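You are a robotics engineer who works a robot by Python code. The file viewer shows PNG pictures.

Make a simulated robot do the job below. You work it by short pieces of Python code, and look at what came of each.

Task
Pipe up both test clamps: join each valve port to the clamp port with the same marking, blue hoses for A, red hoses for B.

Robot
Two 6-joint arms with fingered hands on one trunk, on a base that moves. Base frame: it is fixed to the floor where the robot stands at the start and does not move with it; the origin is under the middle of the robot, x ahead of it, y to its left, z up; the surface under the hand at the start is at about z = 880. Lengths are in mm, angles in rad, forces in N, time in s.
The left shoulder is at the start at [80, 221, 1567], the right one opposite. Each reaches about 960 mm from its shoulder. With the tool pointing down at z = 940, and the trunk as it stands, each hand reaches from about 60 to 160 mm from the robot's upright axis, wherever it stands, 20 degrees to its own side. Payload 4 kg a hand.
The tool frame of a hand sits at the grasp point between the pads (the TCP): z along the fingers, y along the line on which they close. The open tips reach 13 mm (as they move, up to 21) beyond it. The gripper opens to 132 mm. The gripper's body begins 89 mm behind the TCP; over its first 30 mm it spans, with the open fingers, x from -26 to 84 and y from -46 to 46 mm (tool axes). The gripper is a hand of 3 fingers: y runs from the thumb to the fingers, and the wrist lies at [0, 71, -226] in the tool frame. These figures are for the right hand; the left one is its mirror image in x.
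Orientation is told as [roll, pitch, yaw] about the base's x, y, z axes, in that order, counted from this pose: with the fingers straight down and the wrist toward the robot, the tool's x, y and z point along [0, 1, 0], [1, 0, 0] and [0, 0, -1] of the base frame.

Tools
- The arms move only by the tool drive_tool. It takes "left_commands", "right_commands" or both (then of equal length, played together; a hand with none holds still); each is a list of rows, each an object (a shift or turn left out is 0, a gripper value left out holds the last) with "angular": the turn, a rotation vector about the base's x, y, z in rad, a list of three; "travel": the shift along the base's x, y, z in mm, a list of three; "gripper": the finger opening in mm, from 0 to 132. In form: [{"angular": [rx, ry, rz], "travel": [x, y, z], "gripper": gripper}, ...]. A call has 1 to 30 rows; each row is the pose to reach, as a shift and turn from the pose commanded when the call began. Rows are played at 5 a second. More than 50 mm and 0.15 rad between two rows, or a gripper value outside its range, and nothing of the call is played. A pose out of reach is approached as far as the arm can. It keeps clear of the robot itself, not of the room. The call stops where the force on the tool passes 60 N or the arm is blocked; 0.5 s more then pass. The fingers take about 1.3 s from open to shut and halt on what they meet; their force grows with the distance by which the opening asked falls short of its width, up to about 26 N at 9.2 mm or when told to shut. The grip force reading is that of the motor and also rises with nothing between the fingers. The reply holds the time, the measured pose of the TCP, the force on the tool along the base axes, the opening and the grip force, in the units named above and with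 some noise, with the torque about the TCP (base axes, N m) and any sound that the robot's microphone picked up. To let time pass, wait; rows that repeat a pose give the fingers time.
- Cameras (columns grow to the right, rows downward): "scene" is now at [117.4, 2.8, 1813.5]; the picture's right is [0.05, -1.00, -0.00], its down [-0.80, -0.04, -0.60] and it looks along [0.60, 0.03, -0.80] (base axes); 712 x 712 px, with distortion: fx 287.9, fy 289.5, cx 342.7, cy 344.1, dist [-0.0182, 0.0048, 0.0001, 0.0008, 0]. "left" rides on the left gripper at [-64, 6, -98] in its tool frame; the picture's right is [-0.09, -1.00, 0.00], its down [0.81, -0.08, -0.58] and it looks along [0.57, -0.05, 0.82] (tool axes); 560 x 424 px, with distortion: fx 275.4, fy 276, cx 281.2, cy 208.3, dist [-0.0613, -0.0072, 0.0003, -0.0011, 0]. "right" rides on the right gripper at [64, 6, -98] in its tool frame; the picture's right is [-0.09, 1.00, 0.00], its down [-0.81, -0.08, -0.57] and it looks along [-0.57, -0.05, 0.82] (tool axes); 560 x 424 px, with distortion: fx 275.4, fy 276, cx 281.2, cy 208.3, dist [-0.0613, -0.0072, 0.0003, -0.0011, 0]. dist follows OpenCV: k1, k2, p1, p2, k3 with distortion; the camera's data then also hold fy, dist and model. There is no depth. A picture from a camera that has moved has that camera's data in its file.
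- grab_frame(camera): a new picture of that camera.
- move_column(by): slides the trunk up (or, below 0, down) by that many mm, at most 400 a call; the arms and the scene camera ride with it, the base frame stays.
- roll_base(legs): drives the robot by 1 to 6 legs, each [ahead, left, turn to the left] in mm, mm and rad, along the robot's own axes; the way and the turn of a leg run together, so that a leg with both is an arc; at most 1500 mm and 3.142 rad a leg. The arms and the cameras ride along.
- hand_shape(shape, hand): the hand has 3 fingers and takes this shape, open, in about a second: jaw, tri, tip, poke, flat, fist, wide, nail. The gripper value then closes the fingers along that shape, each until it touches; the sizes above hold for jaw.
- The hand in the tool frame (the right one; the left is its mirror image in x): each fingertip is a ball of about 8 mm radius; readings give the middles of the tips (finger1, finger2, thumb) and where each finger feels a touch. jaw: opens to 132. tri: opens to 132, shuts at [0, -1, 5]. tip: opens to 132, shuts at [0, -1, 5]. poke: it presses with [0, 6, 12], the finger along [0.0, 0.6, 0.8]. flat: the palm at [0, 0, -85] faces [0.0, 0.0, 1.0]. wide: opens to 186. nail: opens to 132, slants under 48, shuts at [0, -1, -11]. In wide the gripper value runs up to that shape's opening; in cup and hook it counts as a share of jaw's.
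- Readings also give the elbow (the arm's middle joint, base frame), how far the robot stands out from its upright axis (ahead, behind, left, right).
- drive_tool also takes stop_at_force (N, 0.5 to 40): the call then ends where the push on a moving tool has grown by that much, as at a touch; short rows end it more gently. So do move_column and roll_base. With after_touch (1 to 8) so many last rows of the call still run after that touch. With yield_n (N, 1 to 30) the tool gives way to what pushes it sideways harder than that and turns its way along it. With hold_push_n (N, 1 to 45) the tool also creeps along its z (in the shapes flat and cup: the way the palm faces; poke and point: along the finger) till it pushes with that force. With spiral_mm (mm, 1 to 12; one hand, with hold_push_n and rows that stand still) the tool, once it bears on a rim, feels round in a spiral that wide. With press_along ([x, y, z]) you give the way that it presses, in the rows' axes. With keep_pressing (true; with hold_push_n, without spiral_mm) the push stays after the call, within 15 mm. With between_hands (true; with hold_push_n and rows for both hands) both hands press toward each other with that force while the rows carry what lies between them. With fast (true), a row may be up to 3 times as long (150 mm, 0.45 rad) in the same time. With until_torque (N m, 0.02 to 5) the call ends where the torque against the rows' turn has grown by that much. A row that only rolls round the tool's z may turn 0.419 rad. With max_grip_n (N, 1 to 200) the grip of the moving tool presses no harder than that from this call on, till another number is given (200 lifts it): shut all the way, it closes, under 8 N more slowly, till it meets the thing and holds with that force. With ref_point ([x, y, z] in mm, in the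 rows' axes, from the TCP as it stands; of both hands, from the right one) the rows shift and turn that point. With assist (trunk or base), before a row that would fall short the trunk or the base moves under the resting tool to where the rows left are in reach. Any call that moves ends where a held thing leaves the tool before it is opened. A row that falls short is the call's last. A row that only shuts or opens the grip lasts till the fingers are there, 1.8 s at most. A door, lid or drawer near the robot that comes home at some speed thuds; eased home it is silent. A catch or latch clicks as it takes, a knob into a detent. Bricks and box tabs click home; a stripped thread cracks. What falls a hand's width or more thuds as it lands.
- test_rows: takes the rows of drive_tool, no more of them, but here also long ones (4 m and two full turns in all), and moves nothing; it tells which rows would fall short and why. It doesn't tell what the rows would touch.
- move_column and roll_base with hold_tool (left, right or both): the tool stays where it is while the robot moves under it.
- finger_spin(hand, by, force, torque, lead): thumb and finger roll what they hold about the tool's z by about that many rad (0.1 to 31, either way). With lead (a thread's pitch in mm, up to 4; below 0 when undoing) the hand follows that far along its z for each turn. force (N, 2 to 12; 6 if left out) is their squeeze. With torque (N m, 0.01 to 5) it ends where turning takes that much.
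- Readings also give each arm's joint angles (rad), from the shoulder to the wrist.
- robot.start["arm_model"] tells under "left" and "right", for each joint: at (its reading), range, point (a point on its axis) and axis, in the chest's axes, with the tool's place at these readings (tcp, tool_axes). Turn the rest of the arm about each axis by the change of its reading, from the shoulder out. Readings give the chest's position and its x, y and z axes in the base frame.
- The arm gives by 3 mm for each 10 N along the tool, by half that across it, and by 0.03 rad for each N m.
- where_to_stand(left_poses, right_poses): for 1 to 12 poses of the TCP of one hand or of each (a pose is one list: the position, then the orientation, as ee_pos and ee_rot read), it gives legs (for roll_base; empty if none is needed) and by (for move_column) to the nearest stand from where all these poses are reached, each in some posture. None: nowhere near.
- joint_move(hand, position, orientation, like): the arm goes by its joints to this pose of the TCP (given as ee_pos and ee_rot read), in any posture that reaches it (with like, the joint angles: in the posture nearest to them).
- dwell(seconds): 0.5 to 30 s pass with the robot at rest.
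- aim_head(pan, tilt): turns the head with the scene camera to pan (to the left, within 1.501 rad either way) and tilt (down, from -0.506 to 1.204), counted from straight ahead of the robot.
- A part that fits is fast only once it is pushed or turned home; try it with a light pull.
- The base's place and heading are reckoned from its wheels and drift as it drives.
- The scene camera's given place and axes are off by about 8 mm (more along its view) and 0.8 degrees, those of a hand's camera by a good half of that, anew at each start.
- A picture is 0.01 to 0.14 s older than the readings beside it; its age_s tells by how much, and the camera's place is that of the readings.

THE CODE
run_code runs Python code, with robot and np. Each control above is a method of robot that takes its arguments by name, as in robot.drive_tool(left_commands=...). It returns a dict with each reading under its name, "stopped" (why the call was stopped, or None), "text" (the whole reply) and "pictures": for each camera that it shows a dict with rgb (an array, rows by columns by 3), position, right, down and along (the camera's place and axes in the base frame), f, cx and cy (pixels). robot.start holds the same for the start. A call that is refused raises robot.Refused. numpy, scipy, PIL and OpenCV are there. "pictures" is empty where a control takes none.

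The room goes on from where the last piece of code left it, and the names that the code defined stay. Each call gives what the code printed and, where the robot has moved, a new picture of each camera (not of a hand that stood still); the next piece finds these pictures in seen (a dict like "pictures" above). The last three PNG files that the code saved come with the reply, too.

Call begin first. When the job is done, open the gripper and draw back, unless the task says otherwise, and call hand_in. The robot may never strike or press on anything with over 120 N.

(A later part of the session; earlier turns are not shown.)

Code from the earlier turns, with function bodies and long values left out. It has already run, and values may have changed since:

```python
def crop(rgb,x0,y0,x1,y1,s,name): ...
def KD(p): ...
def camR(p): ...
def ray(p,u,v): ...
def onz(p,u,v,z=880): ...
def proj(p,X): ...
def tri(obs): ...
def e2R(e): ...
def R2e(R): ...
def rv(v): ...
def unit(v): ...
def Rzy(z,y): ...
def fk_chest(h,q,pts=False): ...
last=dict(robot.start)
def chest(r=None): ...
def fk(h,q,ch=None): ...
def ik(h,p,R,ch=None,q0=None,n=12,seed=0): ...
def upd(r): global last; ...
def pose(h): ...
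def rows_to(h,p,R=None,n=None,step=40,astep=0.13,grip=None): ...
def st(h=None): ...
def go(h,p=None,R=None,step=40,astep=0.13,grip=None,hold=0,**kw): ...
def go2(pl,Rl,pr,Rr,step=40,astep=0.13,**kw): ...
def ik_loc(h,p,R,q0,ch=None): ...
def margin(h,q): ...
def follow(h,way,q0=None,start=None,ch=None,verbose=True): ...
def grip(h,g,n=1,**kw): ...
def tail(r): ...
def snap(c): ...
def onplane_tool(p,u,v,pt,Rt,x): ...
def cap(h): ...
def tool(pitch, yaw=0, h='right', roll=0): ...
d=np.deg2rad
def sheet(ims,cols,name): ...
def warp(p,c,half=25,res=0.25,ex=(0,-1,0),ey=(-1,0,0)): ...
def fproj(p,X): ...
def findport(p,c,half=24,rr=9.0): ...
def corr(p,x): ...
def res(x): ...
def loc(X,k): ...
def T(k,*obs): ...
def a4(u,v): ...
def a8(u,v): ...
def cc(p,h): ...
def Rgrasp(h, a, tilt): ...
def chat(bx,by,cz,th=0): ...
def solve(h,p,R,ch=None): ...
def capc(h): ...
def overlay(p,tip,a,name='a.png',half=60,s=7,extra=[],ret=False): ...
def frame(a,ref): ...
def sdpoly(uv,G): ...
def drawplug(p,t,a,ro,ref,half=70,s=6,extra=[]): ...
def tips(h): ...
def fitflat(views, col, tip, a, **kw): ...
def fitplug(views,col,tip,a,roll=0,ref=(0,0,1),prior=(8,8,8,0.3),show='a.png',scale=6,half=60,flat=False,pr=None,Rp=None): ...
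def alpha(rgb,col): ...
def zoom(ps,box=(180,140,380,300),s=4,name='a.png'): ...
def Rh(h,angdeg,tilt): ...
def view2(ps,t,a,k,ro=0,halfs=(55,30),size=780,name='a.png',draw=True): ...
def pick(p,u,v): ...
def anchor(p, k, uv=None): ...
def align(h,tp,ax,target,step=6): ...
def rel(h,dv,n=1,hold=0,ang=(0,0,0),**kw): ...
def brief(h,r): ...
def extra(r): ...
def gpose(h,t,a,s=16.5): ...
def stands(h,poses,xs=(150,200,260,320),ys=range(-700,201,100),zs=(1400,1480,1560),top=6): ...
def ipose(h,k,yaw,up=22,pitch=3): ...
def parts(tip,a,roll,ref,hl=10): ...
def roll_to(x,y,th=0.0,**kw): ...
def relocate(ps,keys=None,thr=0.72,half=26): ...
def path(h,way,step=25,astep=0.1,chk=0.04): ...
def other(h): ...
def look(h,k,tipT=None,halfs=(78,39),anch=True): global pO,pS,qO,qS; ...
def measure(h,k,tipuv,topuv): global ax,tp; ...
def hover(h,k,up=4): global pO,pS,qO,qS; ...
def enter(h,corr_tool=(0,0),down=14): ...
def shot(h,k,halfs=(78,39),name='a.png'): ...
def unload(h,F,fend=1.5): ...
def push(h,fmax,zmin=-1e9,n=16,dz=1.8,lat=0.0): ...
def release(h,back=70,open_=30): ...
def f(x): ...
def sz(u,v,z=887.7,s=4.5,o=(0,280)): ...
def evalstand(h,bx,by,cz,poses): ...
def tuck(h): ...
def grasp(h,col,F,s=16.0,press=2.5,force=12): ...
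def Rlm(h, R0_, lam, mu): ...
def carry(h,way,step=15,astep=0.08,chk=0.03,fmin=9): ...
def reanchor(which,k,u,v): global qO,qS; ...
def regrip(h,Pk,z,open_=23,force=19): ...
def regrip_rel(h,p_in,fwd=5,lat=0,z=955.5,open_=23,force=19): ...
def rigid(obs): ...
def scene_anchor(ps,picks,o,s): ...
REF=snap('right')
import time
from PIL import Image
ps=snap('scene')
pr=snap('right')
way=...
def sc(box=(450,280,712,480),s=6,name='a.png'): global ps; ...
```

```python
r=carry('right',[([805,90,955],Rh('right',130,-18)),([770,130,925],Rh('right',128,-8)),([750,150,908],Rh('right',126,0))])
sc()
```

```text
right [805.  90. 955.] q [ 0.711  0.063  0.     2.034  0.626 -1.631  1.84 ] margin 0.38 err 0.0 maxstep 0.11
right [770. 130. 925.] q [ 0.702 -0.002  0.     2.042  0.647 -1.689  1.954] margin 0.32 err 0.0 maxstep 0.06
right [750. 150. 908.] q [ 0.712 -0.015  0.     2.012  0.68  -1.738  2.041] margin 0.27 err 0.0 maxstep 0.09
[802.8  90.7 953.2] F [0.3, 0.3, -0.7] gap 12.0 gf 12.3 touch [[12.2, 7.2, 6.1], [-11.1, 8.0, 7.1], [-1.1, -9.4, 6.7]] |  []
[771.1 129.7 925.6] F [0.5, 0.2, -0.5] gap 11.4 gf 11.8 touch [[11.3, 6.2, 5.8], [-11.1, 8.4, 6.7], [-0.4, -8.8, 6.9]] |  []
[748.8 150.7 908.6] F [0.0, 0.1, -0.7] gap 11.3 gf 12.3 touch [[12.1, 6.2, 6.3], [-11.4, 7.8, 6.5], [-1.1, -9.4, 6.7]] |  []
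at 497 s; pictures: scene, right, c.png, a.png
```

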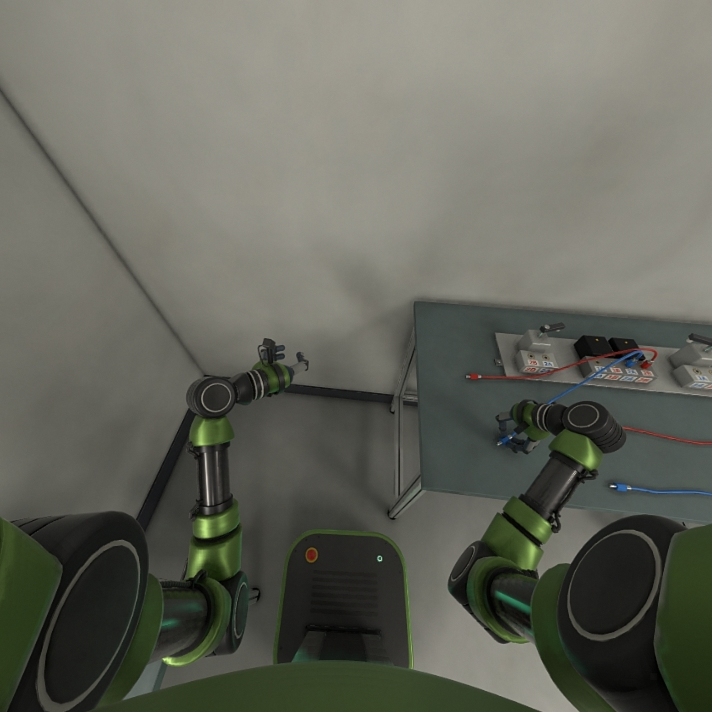

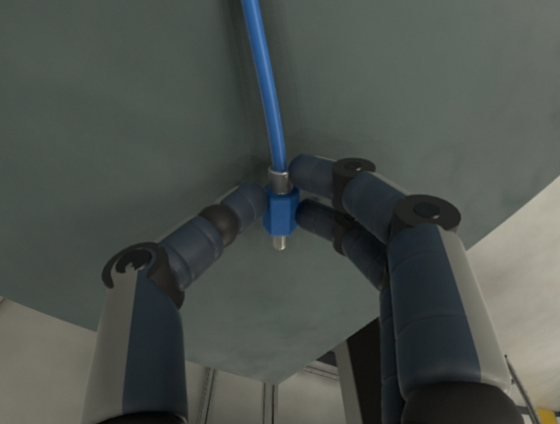

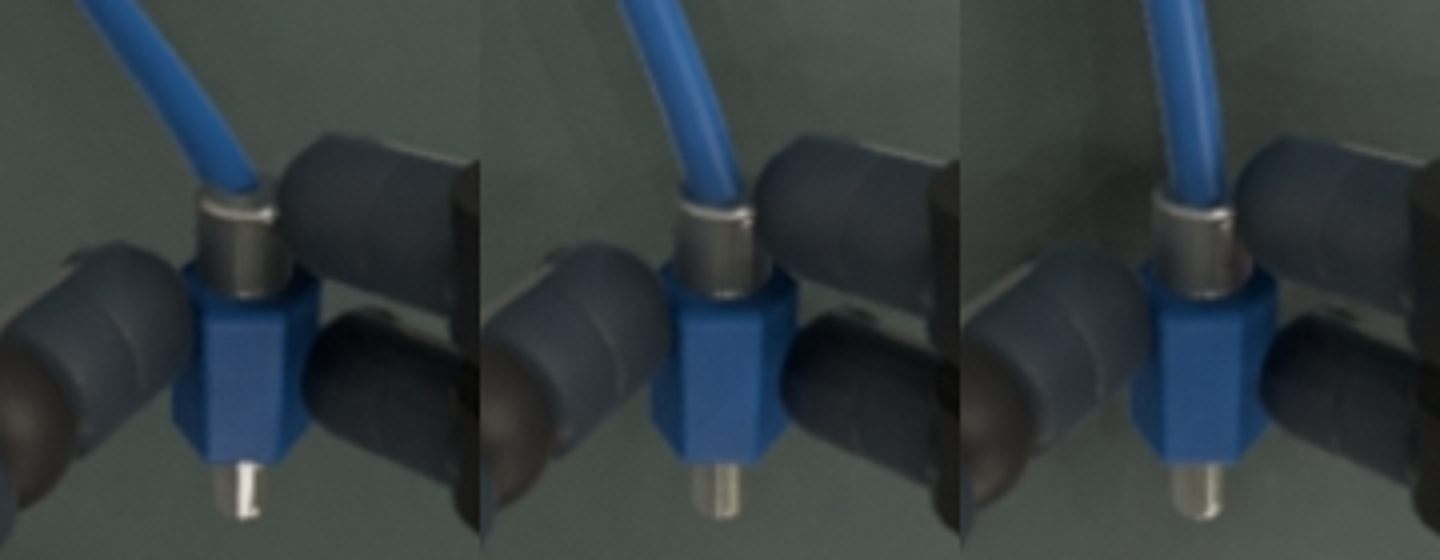

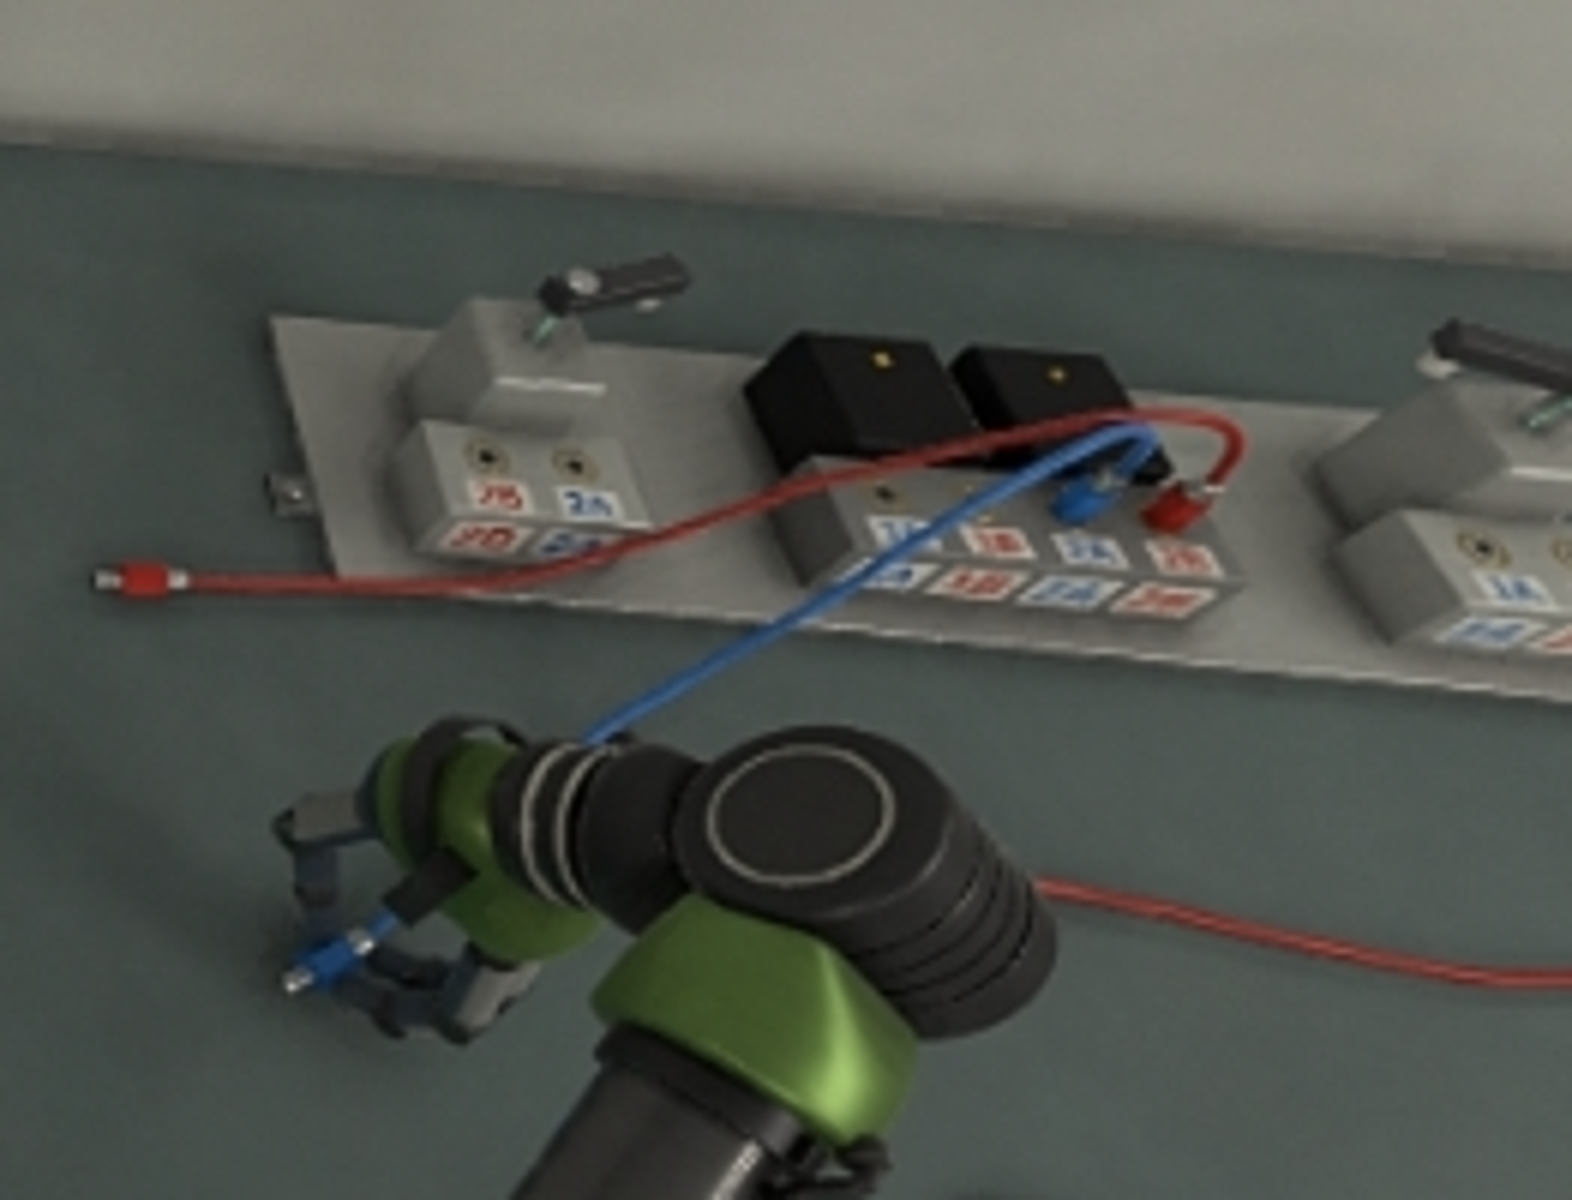

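```python
r=carry('right',[([785,110,903],Rh('right',128,0)),([818,70,903],Rh('right',128,0)),([848,28,903],Rh('right',128,0))],step=12)
sc()
```

```text
right [785. 110. 903.] q [ 0.735  0.122  0.     1.835  0.691 -1.741  1.973] margin 0.26 err 0.0 maxstep 0.10
right [818.  70. 903.] q [ 0.755  0.253  0.     1.661  0.692 -1.72   1.932] margin 0.27 err 0.0 maxstep 0.09
right [848.  28. 903.] q [ 0.778  0.388  0.     1.465  0.691 -1.686  1.875] margin 0.30 err 0.0 maxstep 0.10
[785.4 108.7 902.8] F [-0.3, 1.1, 0.1] gap 11.3 gf 11.7 touch [[12.4, 6.0, 7.2], [-11.0, 8.5, 6.7], [-0.9, -8.7, 6.6]] |  []
[818.8  70.7 901.9] F [0.4, -1.1, -0.6] gap 11.3 gf 11.8 touch [[11.5, 6.1, 6.1], [-10.9, 7.7, 7.1], [-1.0, -9.2, 7.0]] |  []
[846.6  27.2 902.9] F [0.7, -1.1, -0.5] gap 11.3 gf 11.6 touch [[12.0, 5.7, 6.9], [-11.4, 7.6, 7.4], [-2.0, -9.2, 7.0]] |  []
at 503 s; pictures: scene, right, c.png, a.png
```

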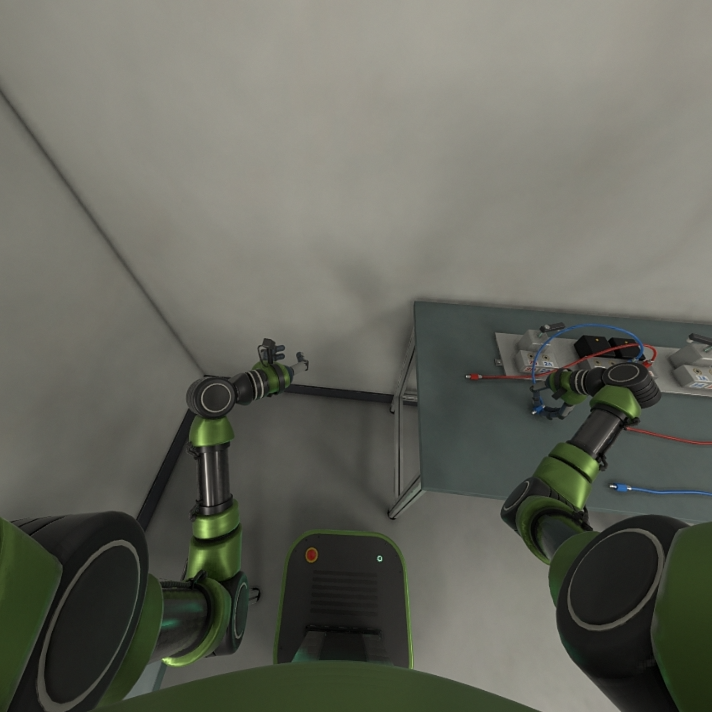

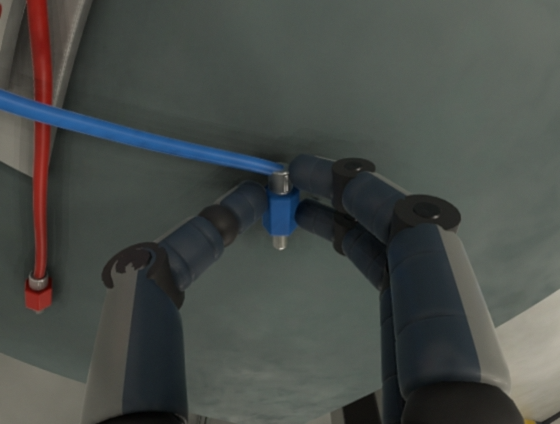

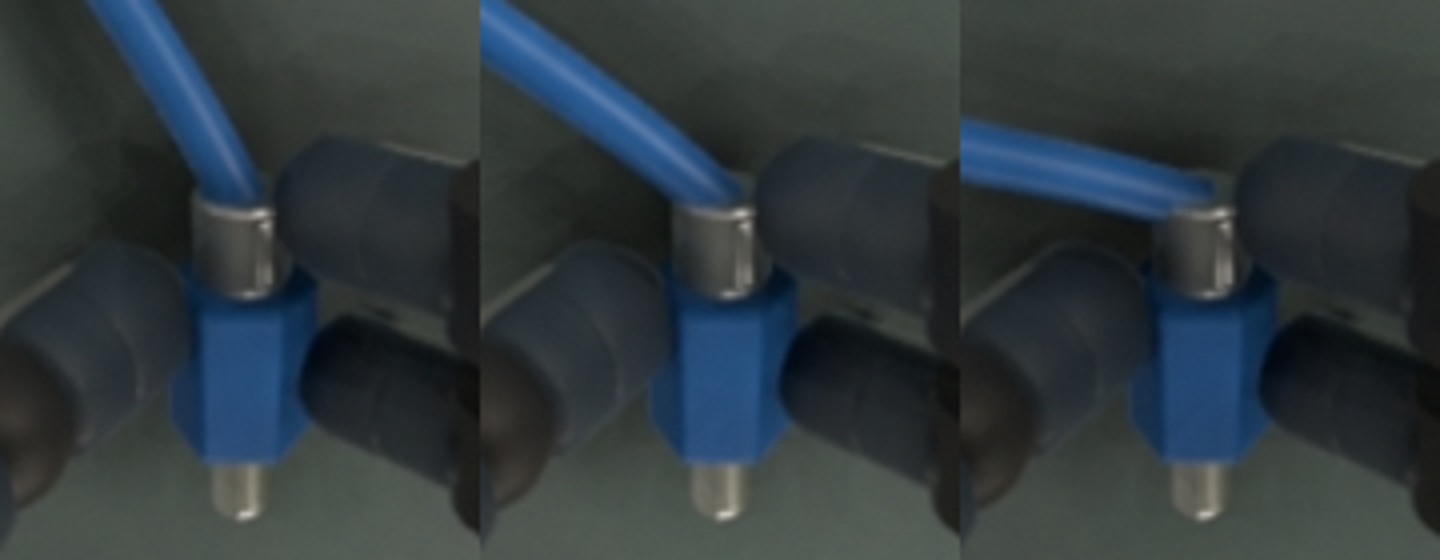

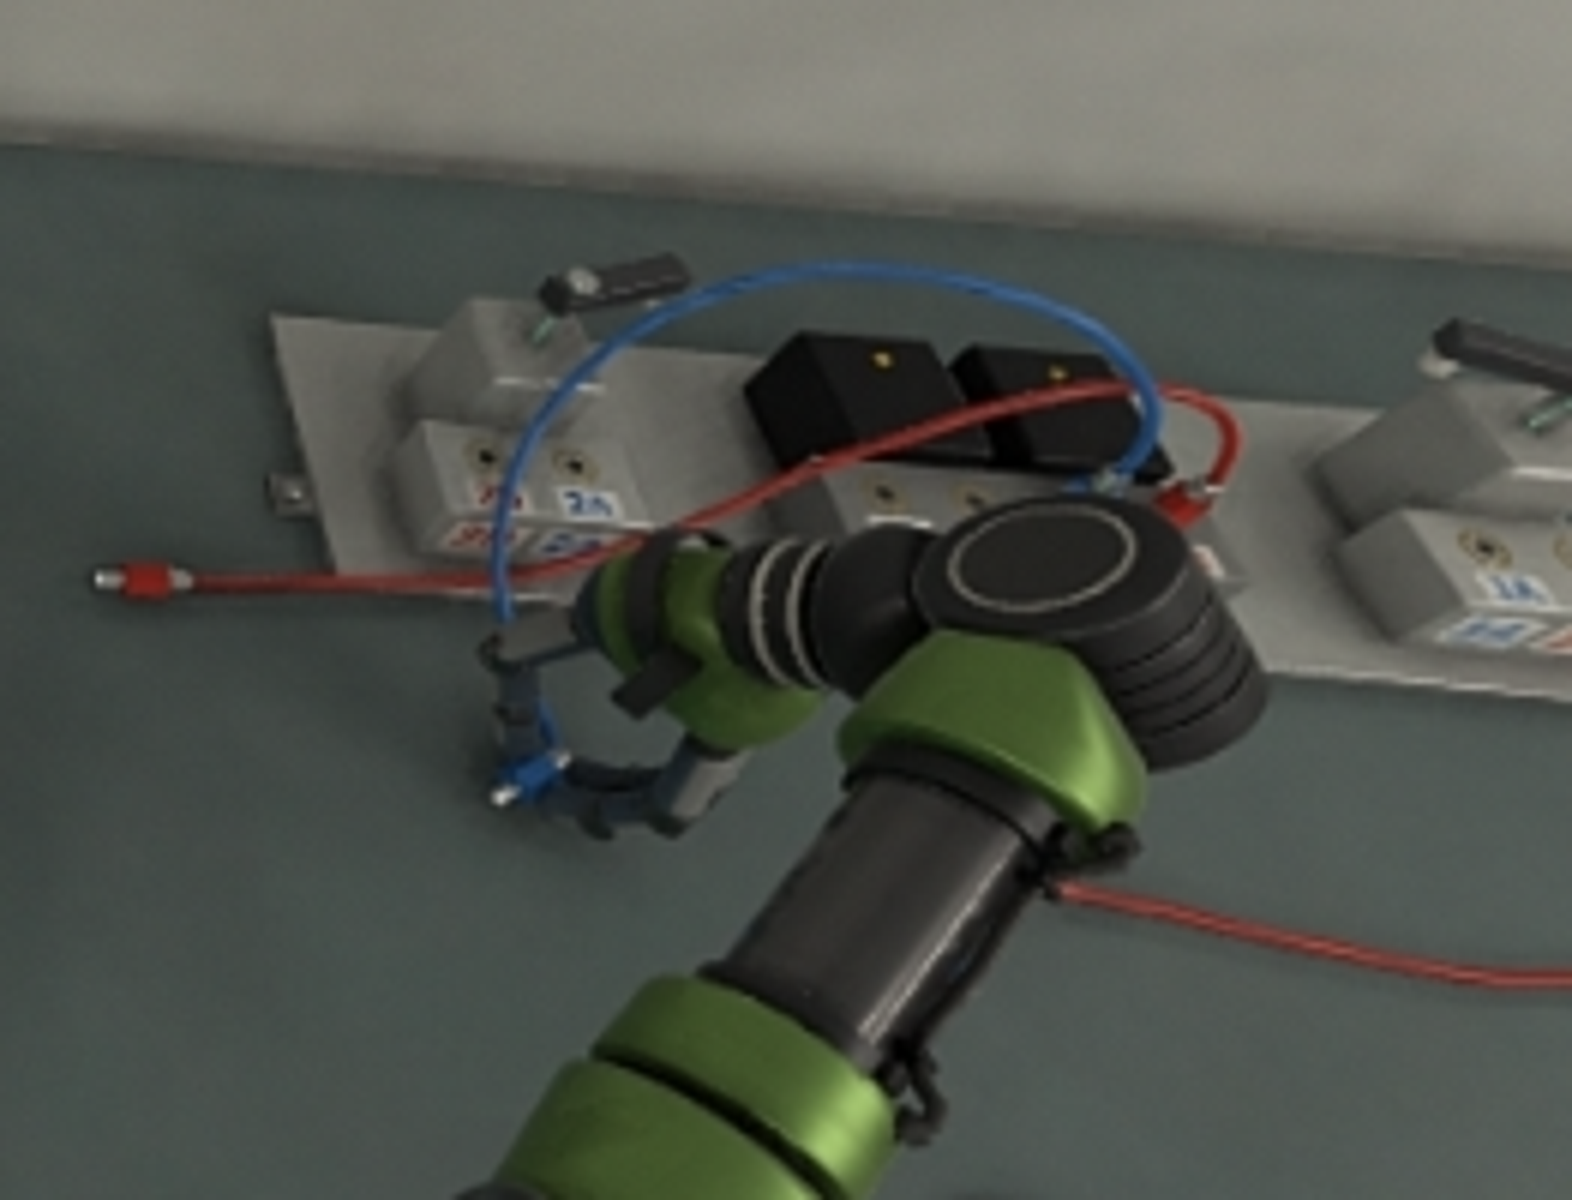

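```python
print(pose('left')[0], last['left_joint angles'], last['left_elbow'] if 'left_elbow' in last else '', last['right_elbow'])
for p in ([900,480,1000],[950,430,1000],[1000,400,1000],[1000,330,990],[1030,300,990]):
    for yaw in (-50,-70,-90):
        R=tool(d(-5),d(yaw),'left'); q=solve('left',np.array(p,float),R)
        print(p,yaw,None if q is None else (q.round(2),round(margin('left',q),2)))
```

```text
[ 862.3  724.7 1067.6] [0.129, -0.18, 0.0, 2.339, 0.948, -1.41, 1.101] [374.4, 771.4, 1024.6] [544.8, 216.3, 1066.5]
[900, 480, 1000] -50 (array([-0.22,  0.1 ,  0.  ,  1.43,  1.65, -1.39, -0.11]), np.float64(0.62))
[900, 480, 1000] -70 (array([-0.15,  0.33,  0.  ,  1.12,  1.61, -1.81, -0.16]), np.float64(0.2))
[900, 480, 1000] -90 (array([-0.15,  0.68,  0.  ,  0.53,  1.42, -2.13, -0.44]), np.float64(-0.13))
[950, 430, 1000] -50 (array([-0.3 ,  0.28,  0.  ,  1.2 ,  1.67, -1.31, -0.17]), np.float64(0.7))
[950, 430, 1000] -70 (array([-0.23,  0.55,  0.  ,  0.78,  1.6 , -1.73, -0.3 ]), np.float64(0.27))
[950, 430, 1000] -90 None
[1000, 400, 1000] -50 (array([-0.33,  0.47,  0.  ,  0.9 ,  1.7 , -1.29, -0.28]), np.float64(0.71))
[1000, 400, 1000] -70 None
[1000, 400, 1000] -90 None
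[1000, 330, 990] -50 (array([-0.45,  0.61,  0.  ,  0.64,  1.78, -1.2 , -0.43]), np.float64(0.61))
[1000, 330, 990] -70 None
[1000, 330, 990] -90 None
[1030, 300, 990] -50 None
[1030, 300, 990] -70 None
[1030, 300, 990] -90 None
at 503 s; pictures: none, as the robot has not moved
```

```python
r=path('left',[([930,560,1050],tool(d(5),d(-35),'left')),([980,410,1000],tool(d(-10),d(-58),'left'))],step=35,astep=0.12)
r=grip('left',110)
pl=snap('left'); Image.fromarray(pl['rgb']).resize((1680,1272),Image.BICUBIC).save('a.png')
```

```text
left [ 930.  560. 1050.] q [-0.105  0.017  0.     1.786  1.423 -1.264  0.325] margin 0.32 err 0.0 maxstep 0.17
left [ 980.  410. 1000.] q [-0.293  0.535  0.     0.734  1.733 -1.503 -0.427] margin 0.50 err 0.0 maxstep 0.39
[979.7 412.9 998.3] F [0.2, -0.9, 0.3] gap 29.6 gf 0.0 touch None |  []
  >> None | left_mean force: [0.02, -0.19, -0.01] | right_mean force: [-0.07, 0.15, -0.25] | right_touch: [[12.6, 6.1, 5.8], [-11.8, 8.3, 6.8], [-1.6, -8.9, 6.9]]
at 508 s; pictures: scene, left, a.png
```

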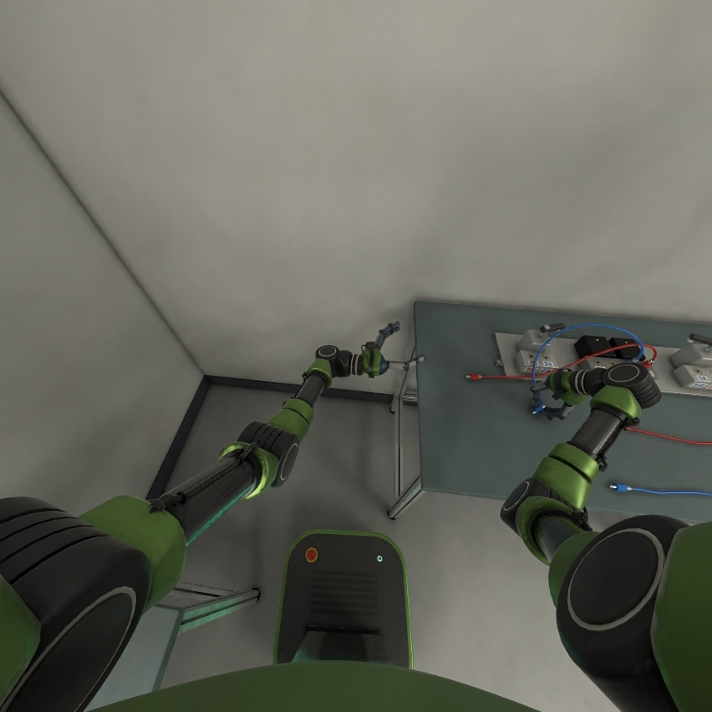

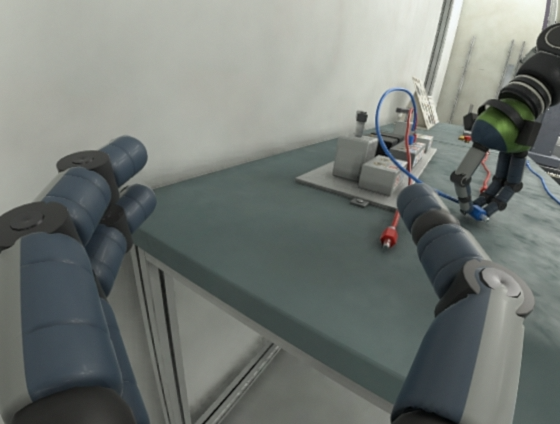

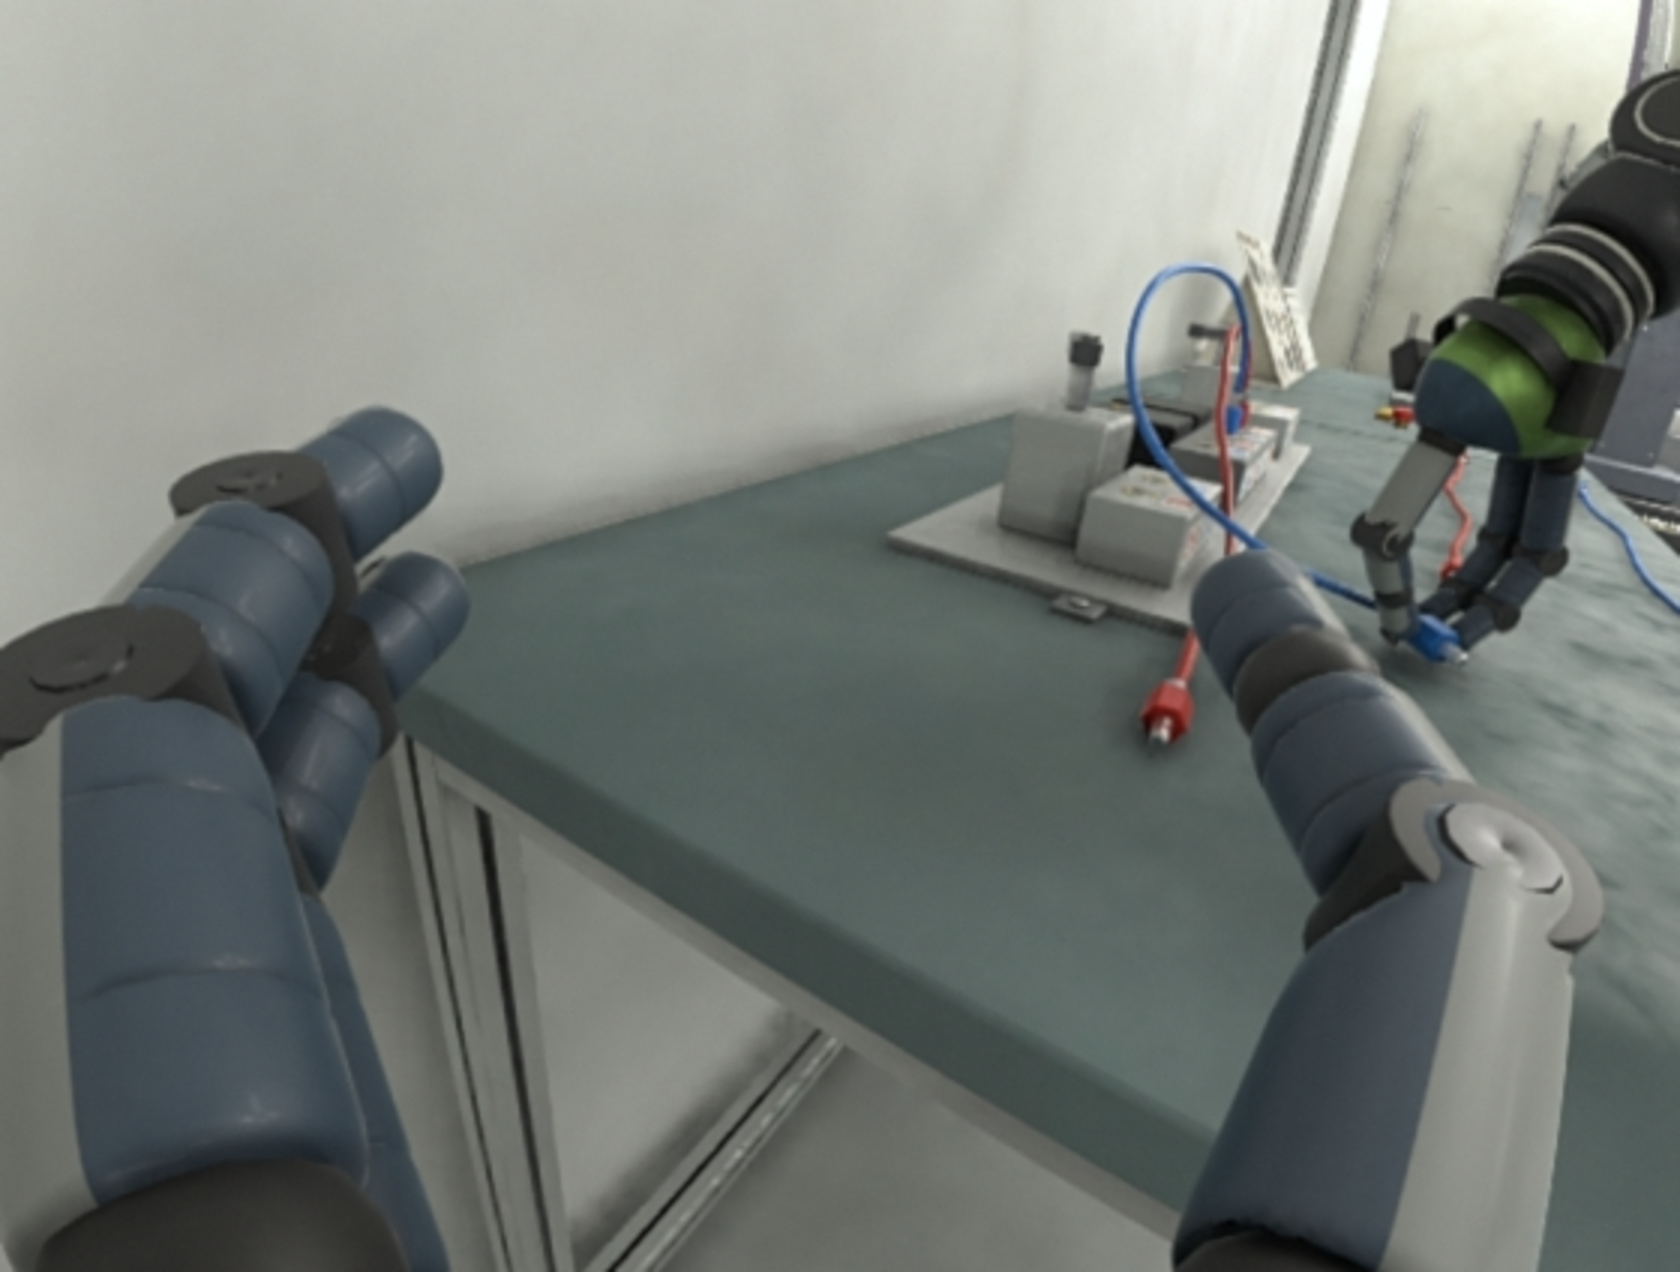

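```python
def both(name='a.png',sbox=(480,280,712,450),lbox=(310,60,500,230),H=850):
    global ps,pl
    ps=snap('scene'); pl=snap('left'); ims=[]
    for p,b in ((ps,sbox),(pl,lbox)):
        im=Image.fromarray(p['rgb']).crop(b); s=H/im.height; ims.append(np.array(im.resize((int(im.width*s),H),Image.BICUBIC)))
    Image.fromarray(np.hstack(ims)).save(name)
r=carry('right',[([858,-20,903],Rh('right',130,0)),([868,-70,905],Rh('right',132,-3))],step=12)
both()
```

```text
right [858. -20. 903.] q [ 0.831  0.503  0.     1.283  0.7   -1.688  1.765] margin 0.32 err 0.0 maxstep 0.21
right [868. -70. 905.] q [ 0.877  0.612  0.     1.105  0.7   -1.648  1.625] margin 0.34 err 0.0 maxstep 0.09
[858.8 -19.7 903. ] F [0.0, -0.6, -0.4] gap 11.3 gf 12.6 touch [[11.5, 5.6, 5.3], [-11.5, 8.6, 6.6], [-0.7, -8.7, 7.0]] |  []
[867.9 -70.5 906.3] F [0.0, 0.3, -0.3] gap 11.2 gf 4.6 touch [[11.1, 6.7, 7.2], [-10.3, 8.0, 8.1], [0.7, -9.5, 6.9]] |  []
HALT
at 511 s; pictures: scene, right, c.png
```

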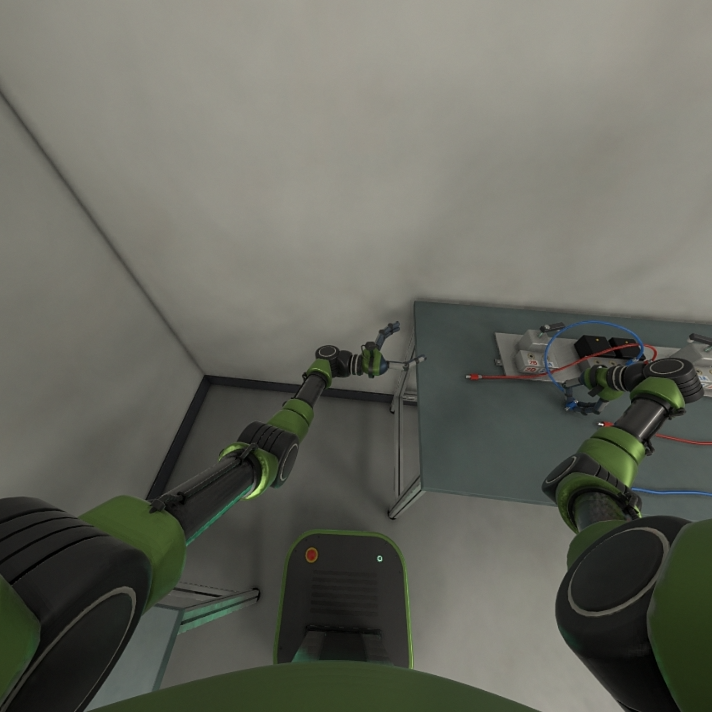

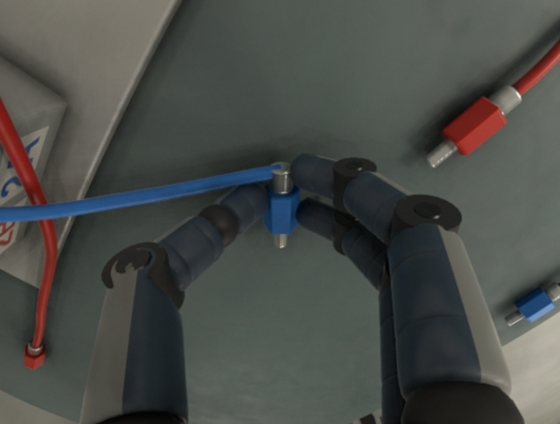

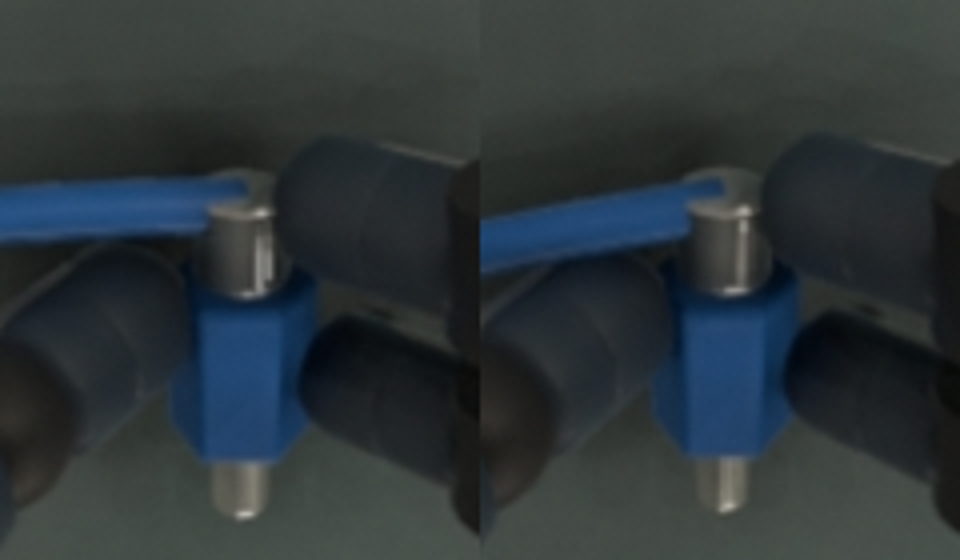

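```python
import os
print(os.getcwd(), os.path.getmtime('a.png'), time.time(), Image.open('a.png').size)
r=upd(robot.dwell(seconds=0.5)); brief('right',r); print(last['right_fingertips'])
both(H=700)
```

```text
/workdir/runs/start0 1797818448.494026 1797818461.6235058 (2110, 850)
[868.  -69.5 905.6] F [-0.35, 0.28, 0.18] gap 11.3 gf 5.5 touch [[12.5, 5.8, 6.1], [-11.6, 8.0, 8.6], [0.9, -9.1, 6.8]] |  []
[[11.8, 12.4, 5.0], [-11.7, 13.3, 6.2], [0.1, -14.6, 3.9]]
at 512 s; pictures: scene, a.png
```

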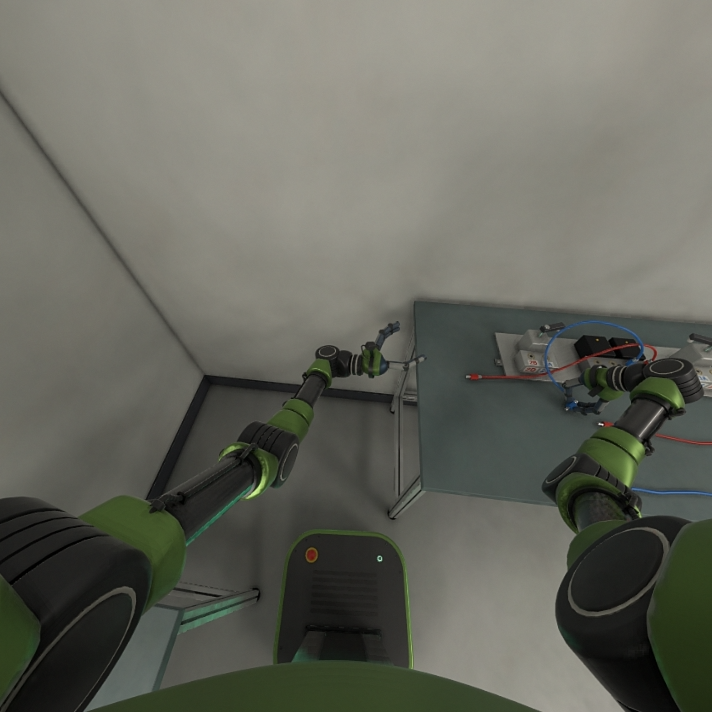

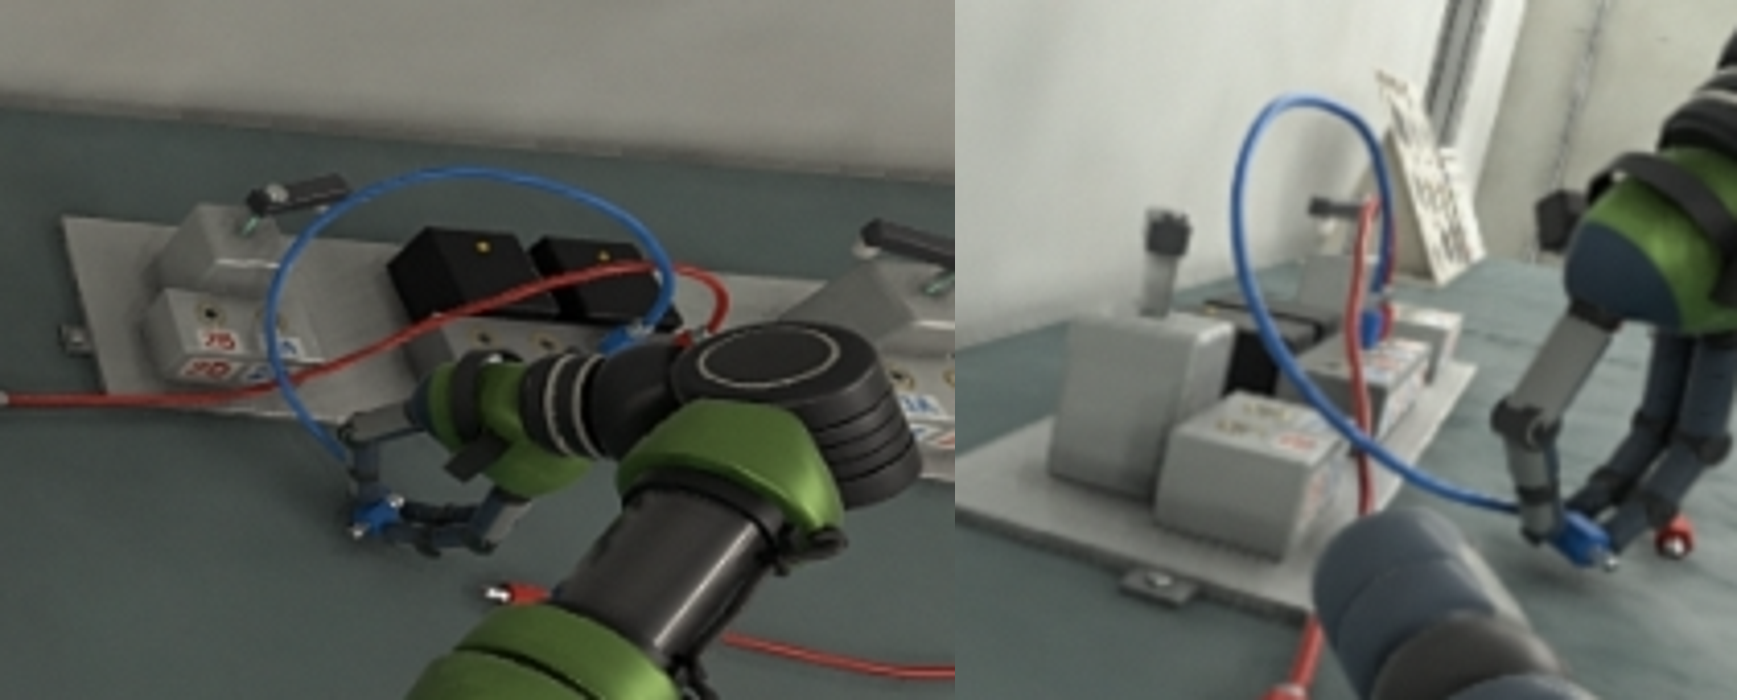

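```python
h='right'
r=go(h,[868,-68,900],Rh('right',160,0),step=5,astep=0.06); brief(h,r); a1=snap(h)
r=rel(h,[0,0,-12],n=10,stop_at_force=3); brief(h,r); a2=snap(h)
r=upd(robot.drive_tool(right_commands=[{'gripper':0}]*4,max_grip_n=12,hold_push_n=2.5)); brief(h,r); print(last['right_fingertips']); a3=snap(h)
zoom([REF,a1,a2,a3],box=(220,140,340,270),s=4,name='c.png')
```

```text
>> None | right_touch: [[11.6, 5.8, 7.0], [-11.2, 7.7, 7.7], [-1.6, -9.0, 6.2]]
[867.8 -68.6 900.1] F [-0.8, -0.7, 0.0] gap 11.3 gf 5.2 touch [[11.6, 5.8, 7.0], [-11.2, 7.7, 7.7], [-1.6, -9.0, 6.2]] |  []
[867.7 -67.8 896. ] F [-1.3, 1.6, 1.5] gap 11.7 gf 4.4 touch [[12.2, 6.7, 6.6], [-11.3, 8.5, 8.1], [-1.3, -9.0, 7.5]] | stopped in row 8 (right hand): the force on the tool changed by as muc []
[867.6 -67.7 896.1] F [-0.24, 0.28, 1.88] gap 11.7 gf 5.4 touch [[11.7, 6.1, 7.6], [-11.6, 7.9, 7.8], [-0.8, -9.2, 7.6]] |  []
[[11.8, 12.4, 5.0], [-11.7, 13.3, 6.2], [0.1, -14.6, 3.9]]
at 518 s; pictures: scene, right, c.png
```

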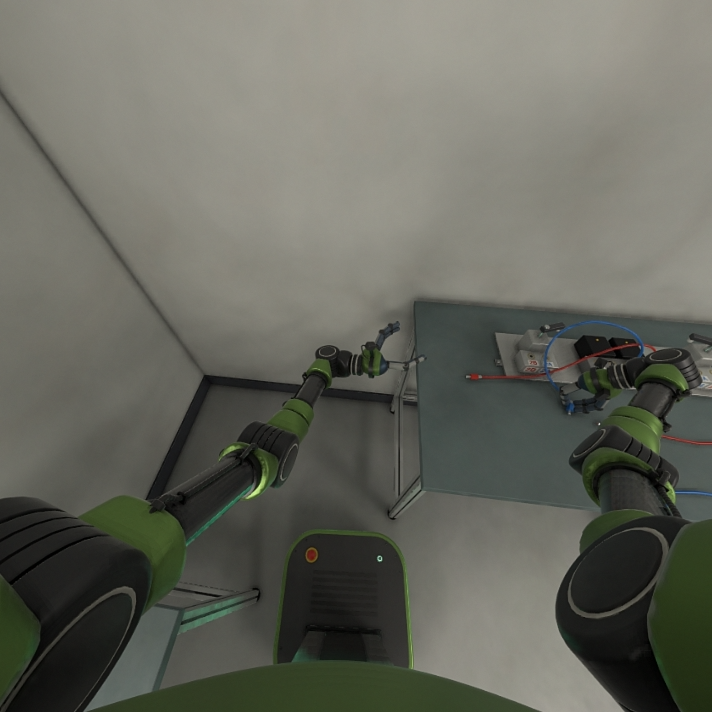

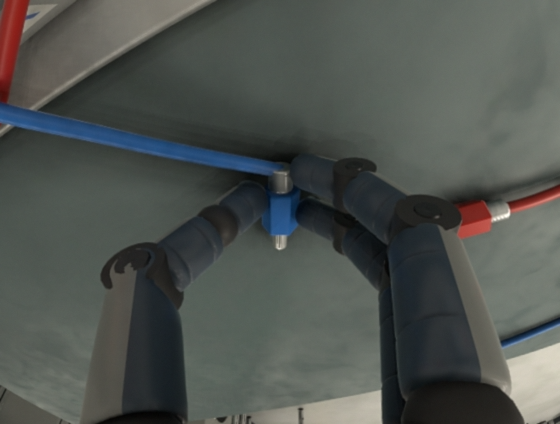

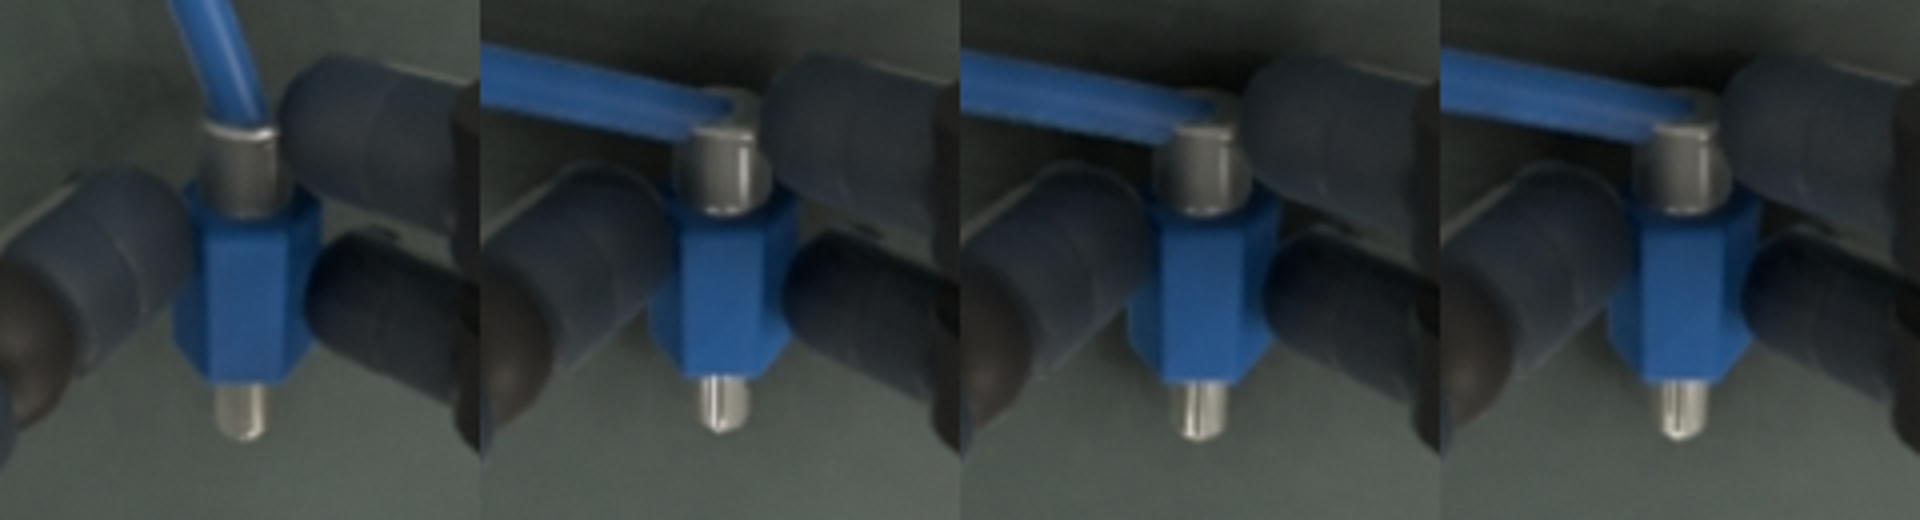

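```python
r=upd(robot.drive_tool(right_commands=[{'gripper':19}]*3)); brief(h,r); a1=snap(h)
Rt=pose(h)[1]
r=rel(h,Rt@[-1.5,0,0]); brief(h,r)
r=upd(robot.drive_tool(right_commands=[{'gripper':19}]*3,hold_push_n=2.5)); brief(h,r); a2=snap(h); print(last['right_fingertips'])
r=upd(robot.drive_tool(right_commands=[{'gripper':0}]*4,max_grip_n=12,hold_push_n=2.5)); brief(h,r); print(last['right_fingertips']); a3=snap(h)
zoom([REF,a1,a2,a3],box=(220,140,340,270),s=4,name='c.png')
```

```text
[868.1 -68.1 895.2] F [-0.15, 0.11, 0.85] gap 16.7 gf 0.1 touch None |  []
[866.5 -68.1 895. ] F [0.3, -0.6, 1.1] gap 17.0 gf 0.1 touch [None, [-10.8, 15.8, 15.3], None] |  []
[866.5 -68.  894.9] F [-0.34, 0.13, 1.89] gap 17.0 gf 0.1 touch [None, [-10.8, 15.1, 15.4], None] |  []
[[11.8, 16.5, 5.2], [-11.8, 17.4, 5.7], [0.6, -17.3, 3.4]]
[866.3 -67.7 894.8] F [-0.31, -0.66, 1.86] gap 12.2 gf 12.2 touch [[12.1, 7.6, 6.0], [-11.6, 9.7, 7.8], [-0.8, -8.0, 5.7]] |  []
[[11.2, 11.8, 5.1], [-12.6, 13.7, 5.5], [0.7, -14.3, 3.3]]
at 522 s; pictures: scene, c.png
```

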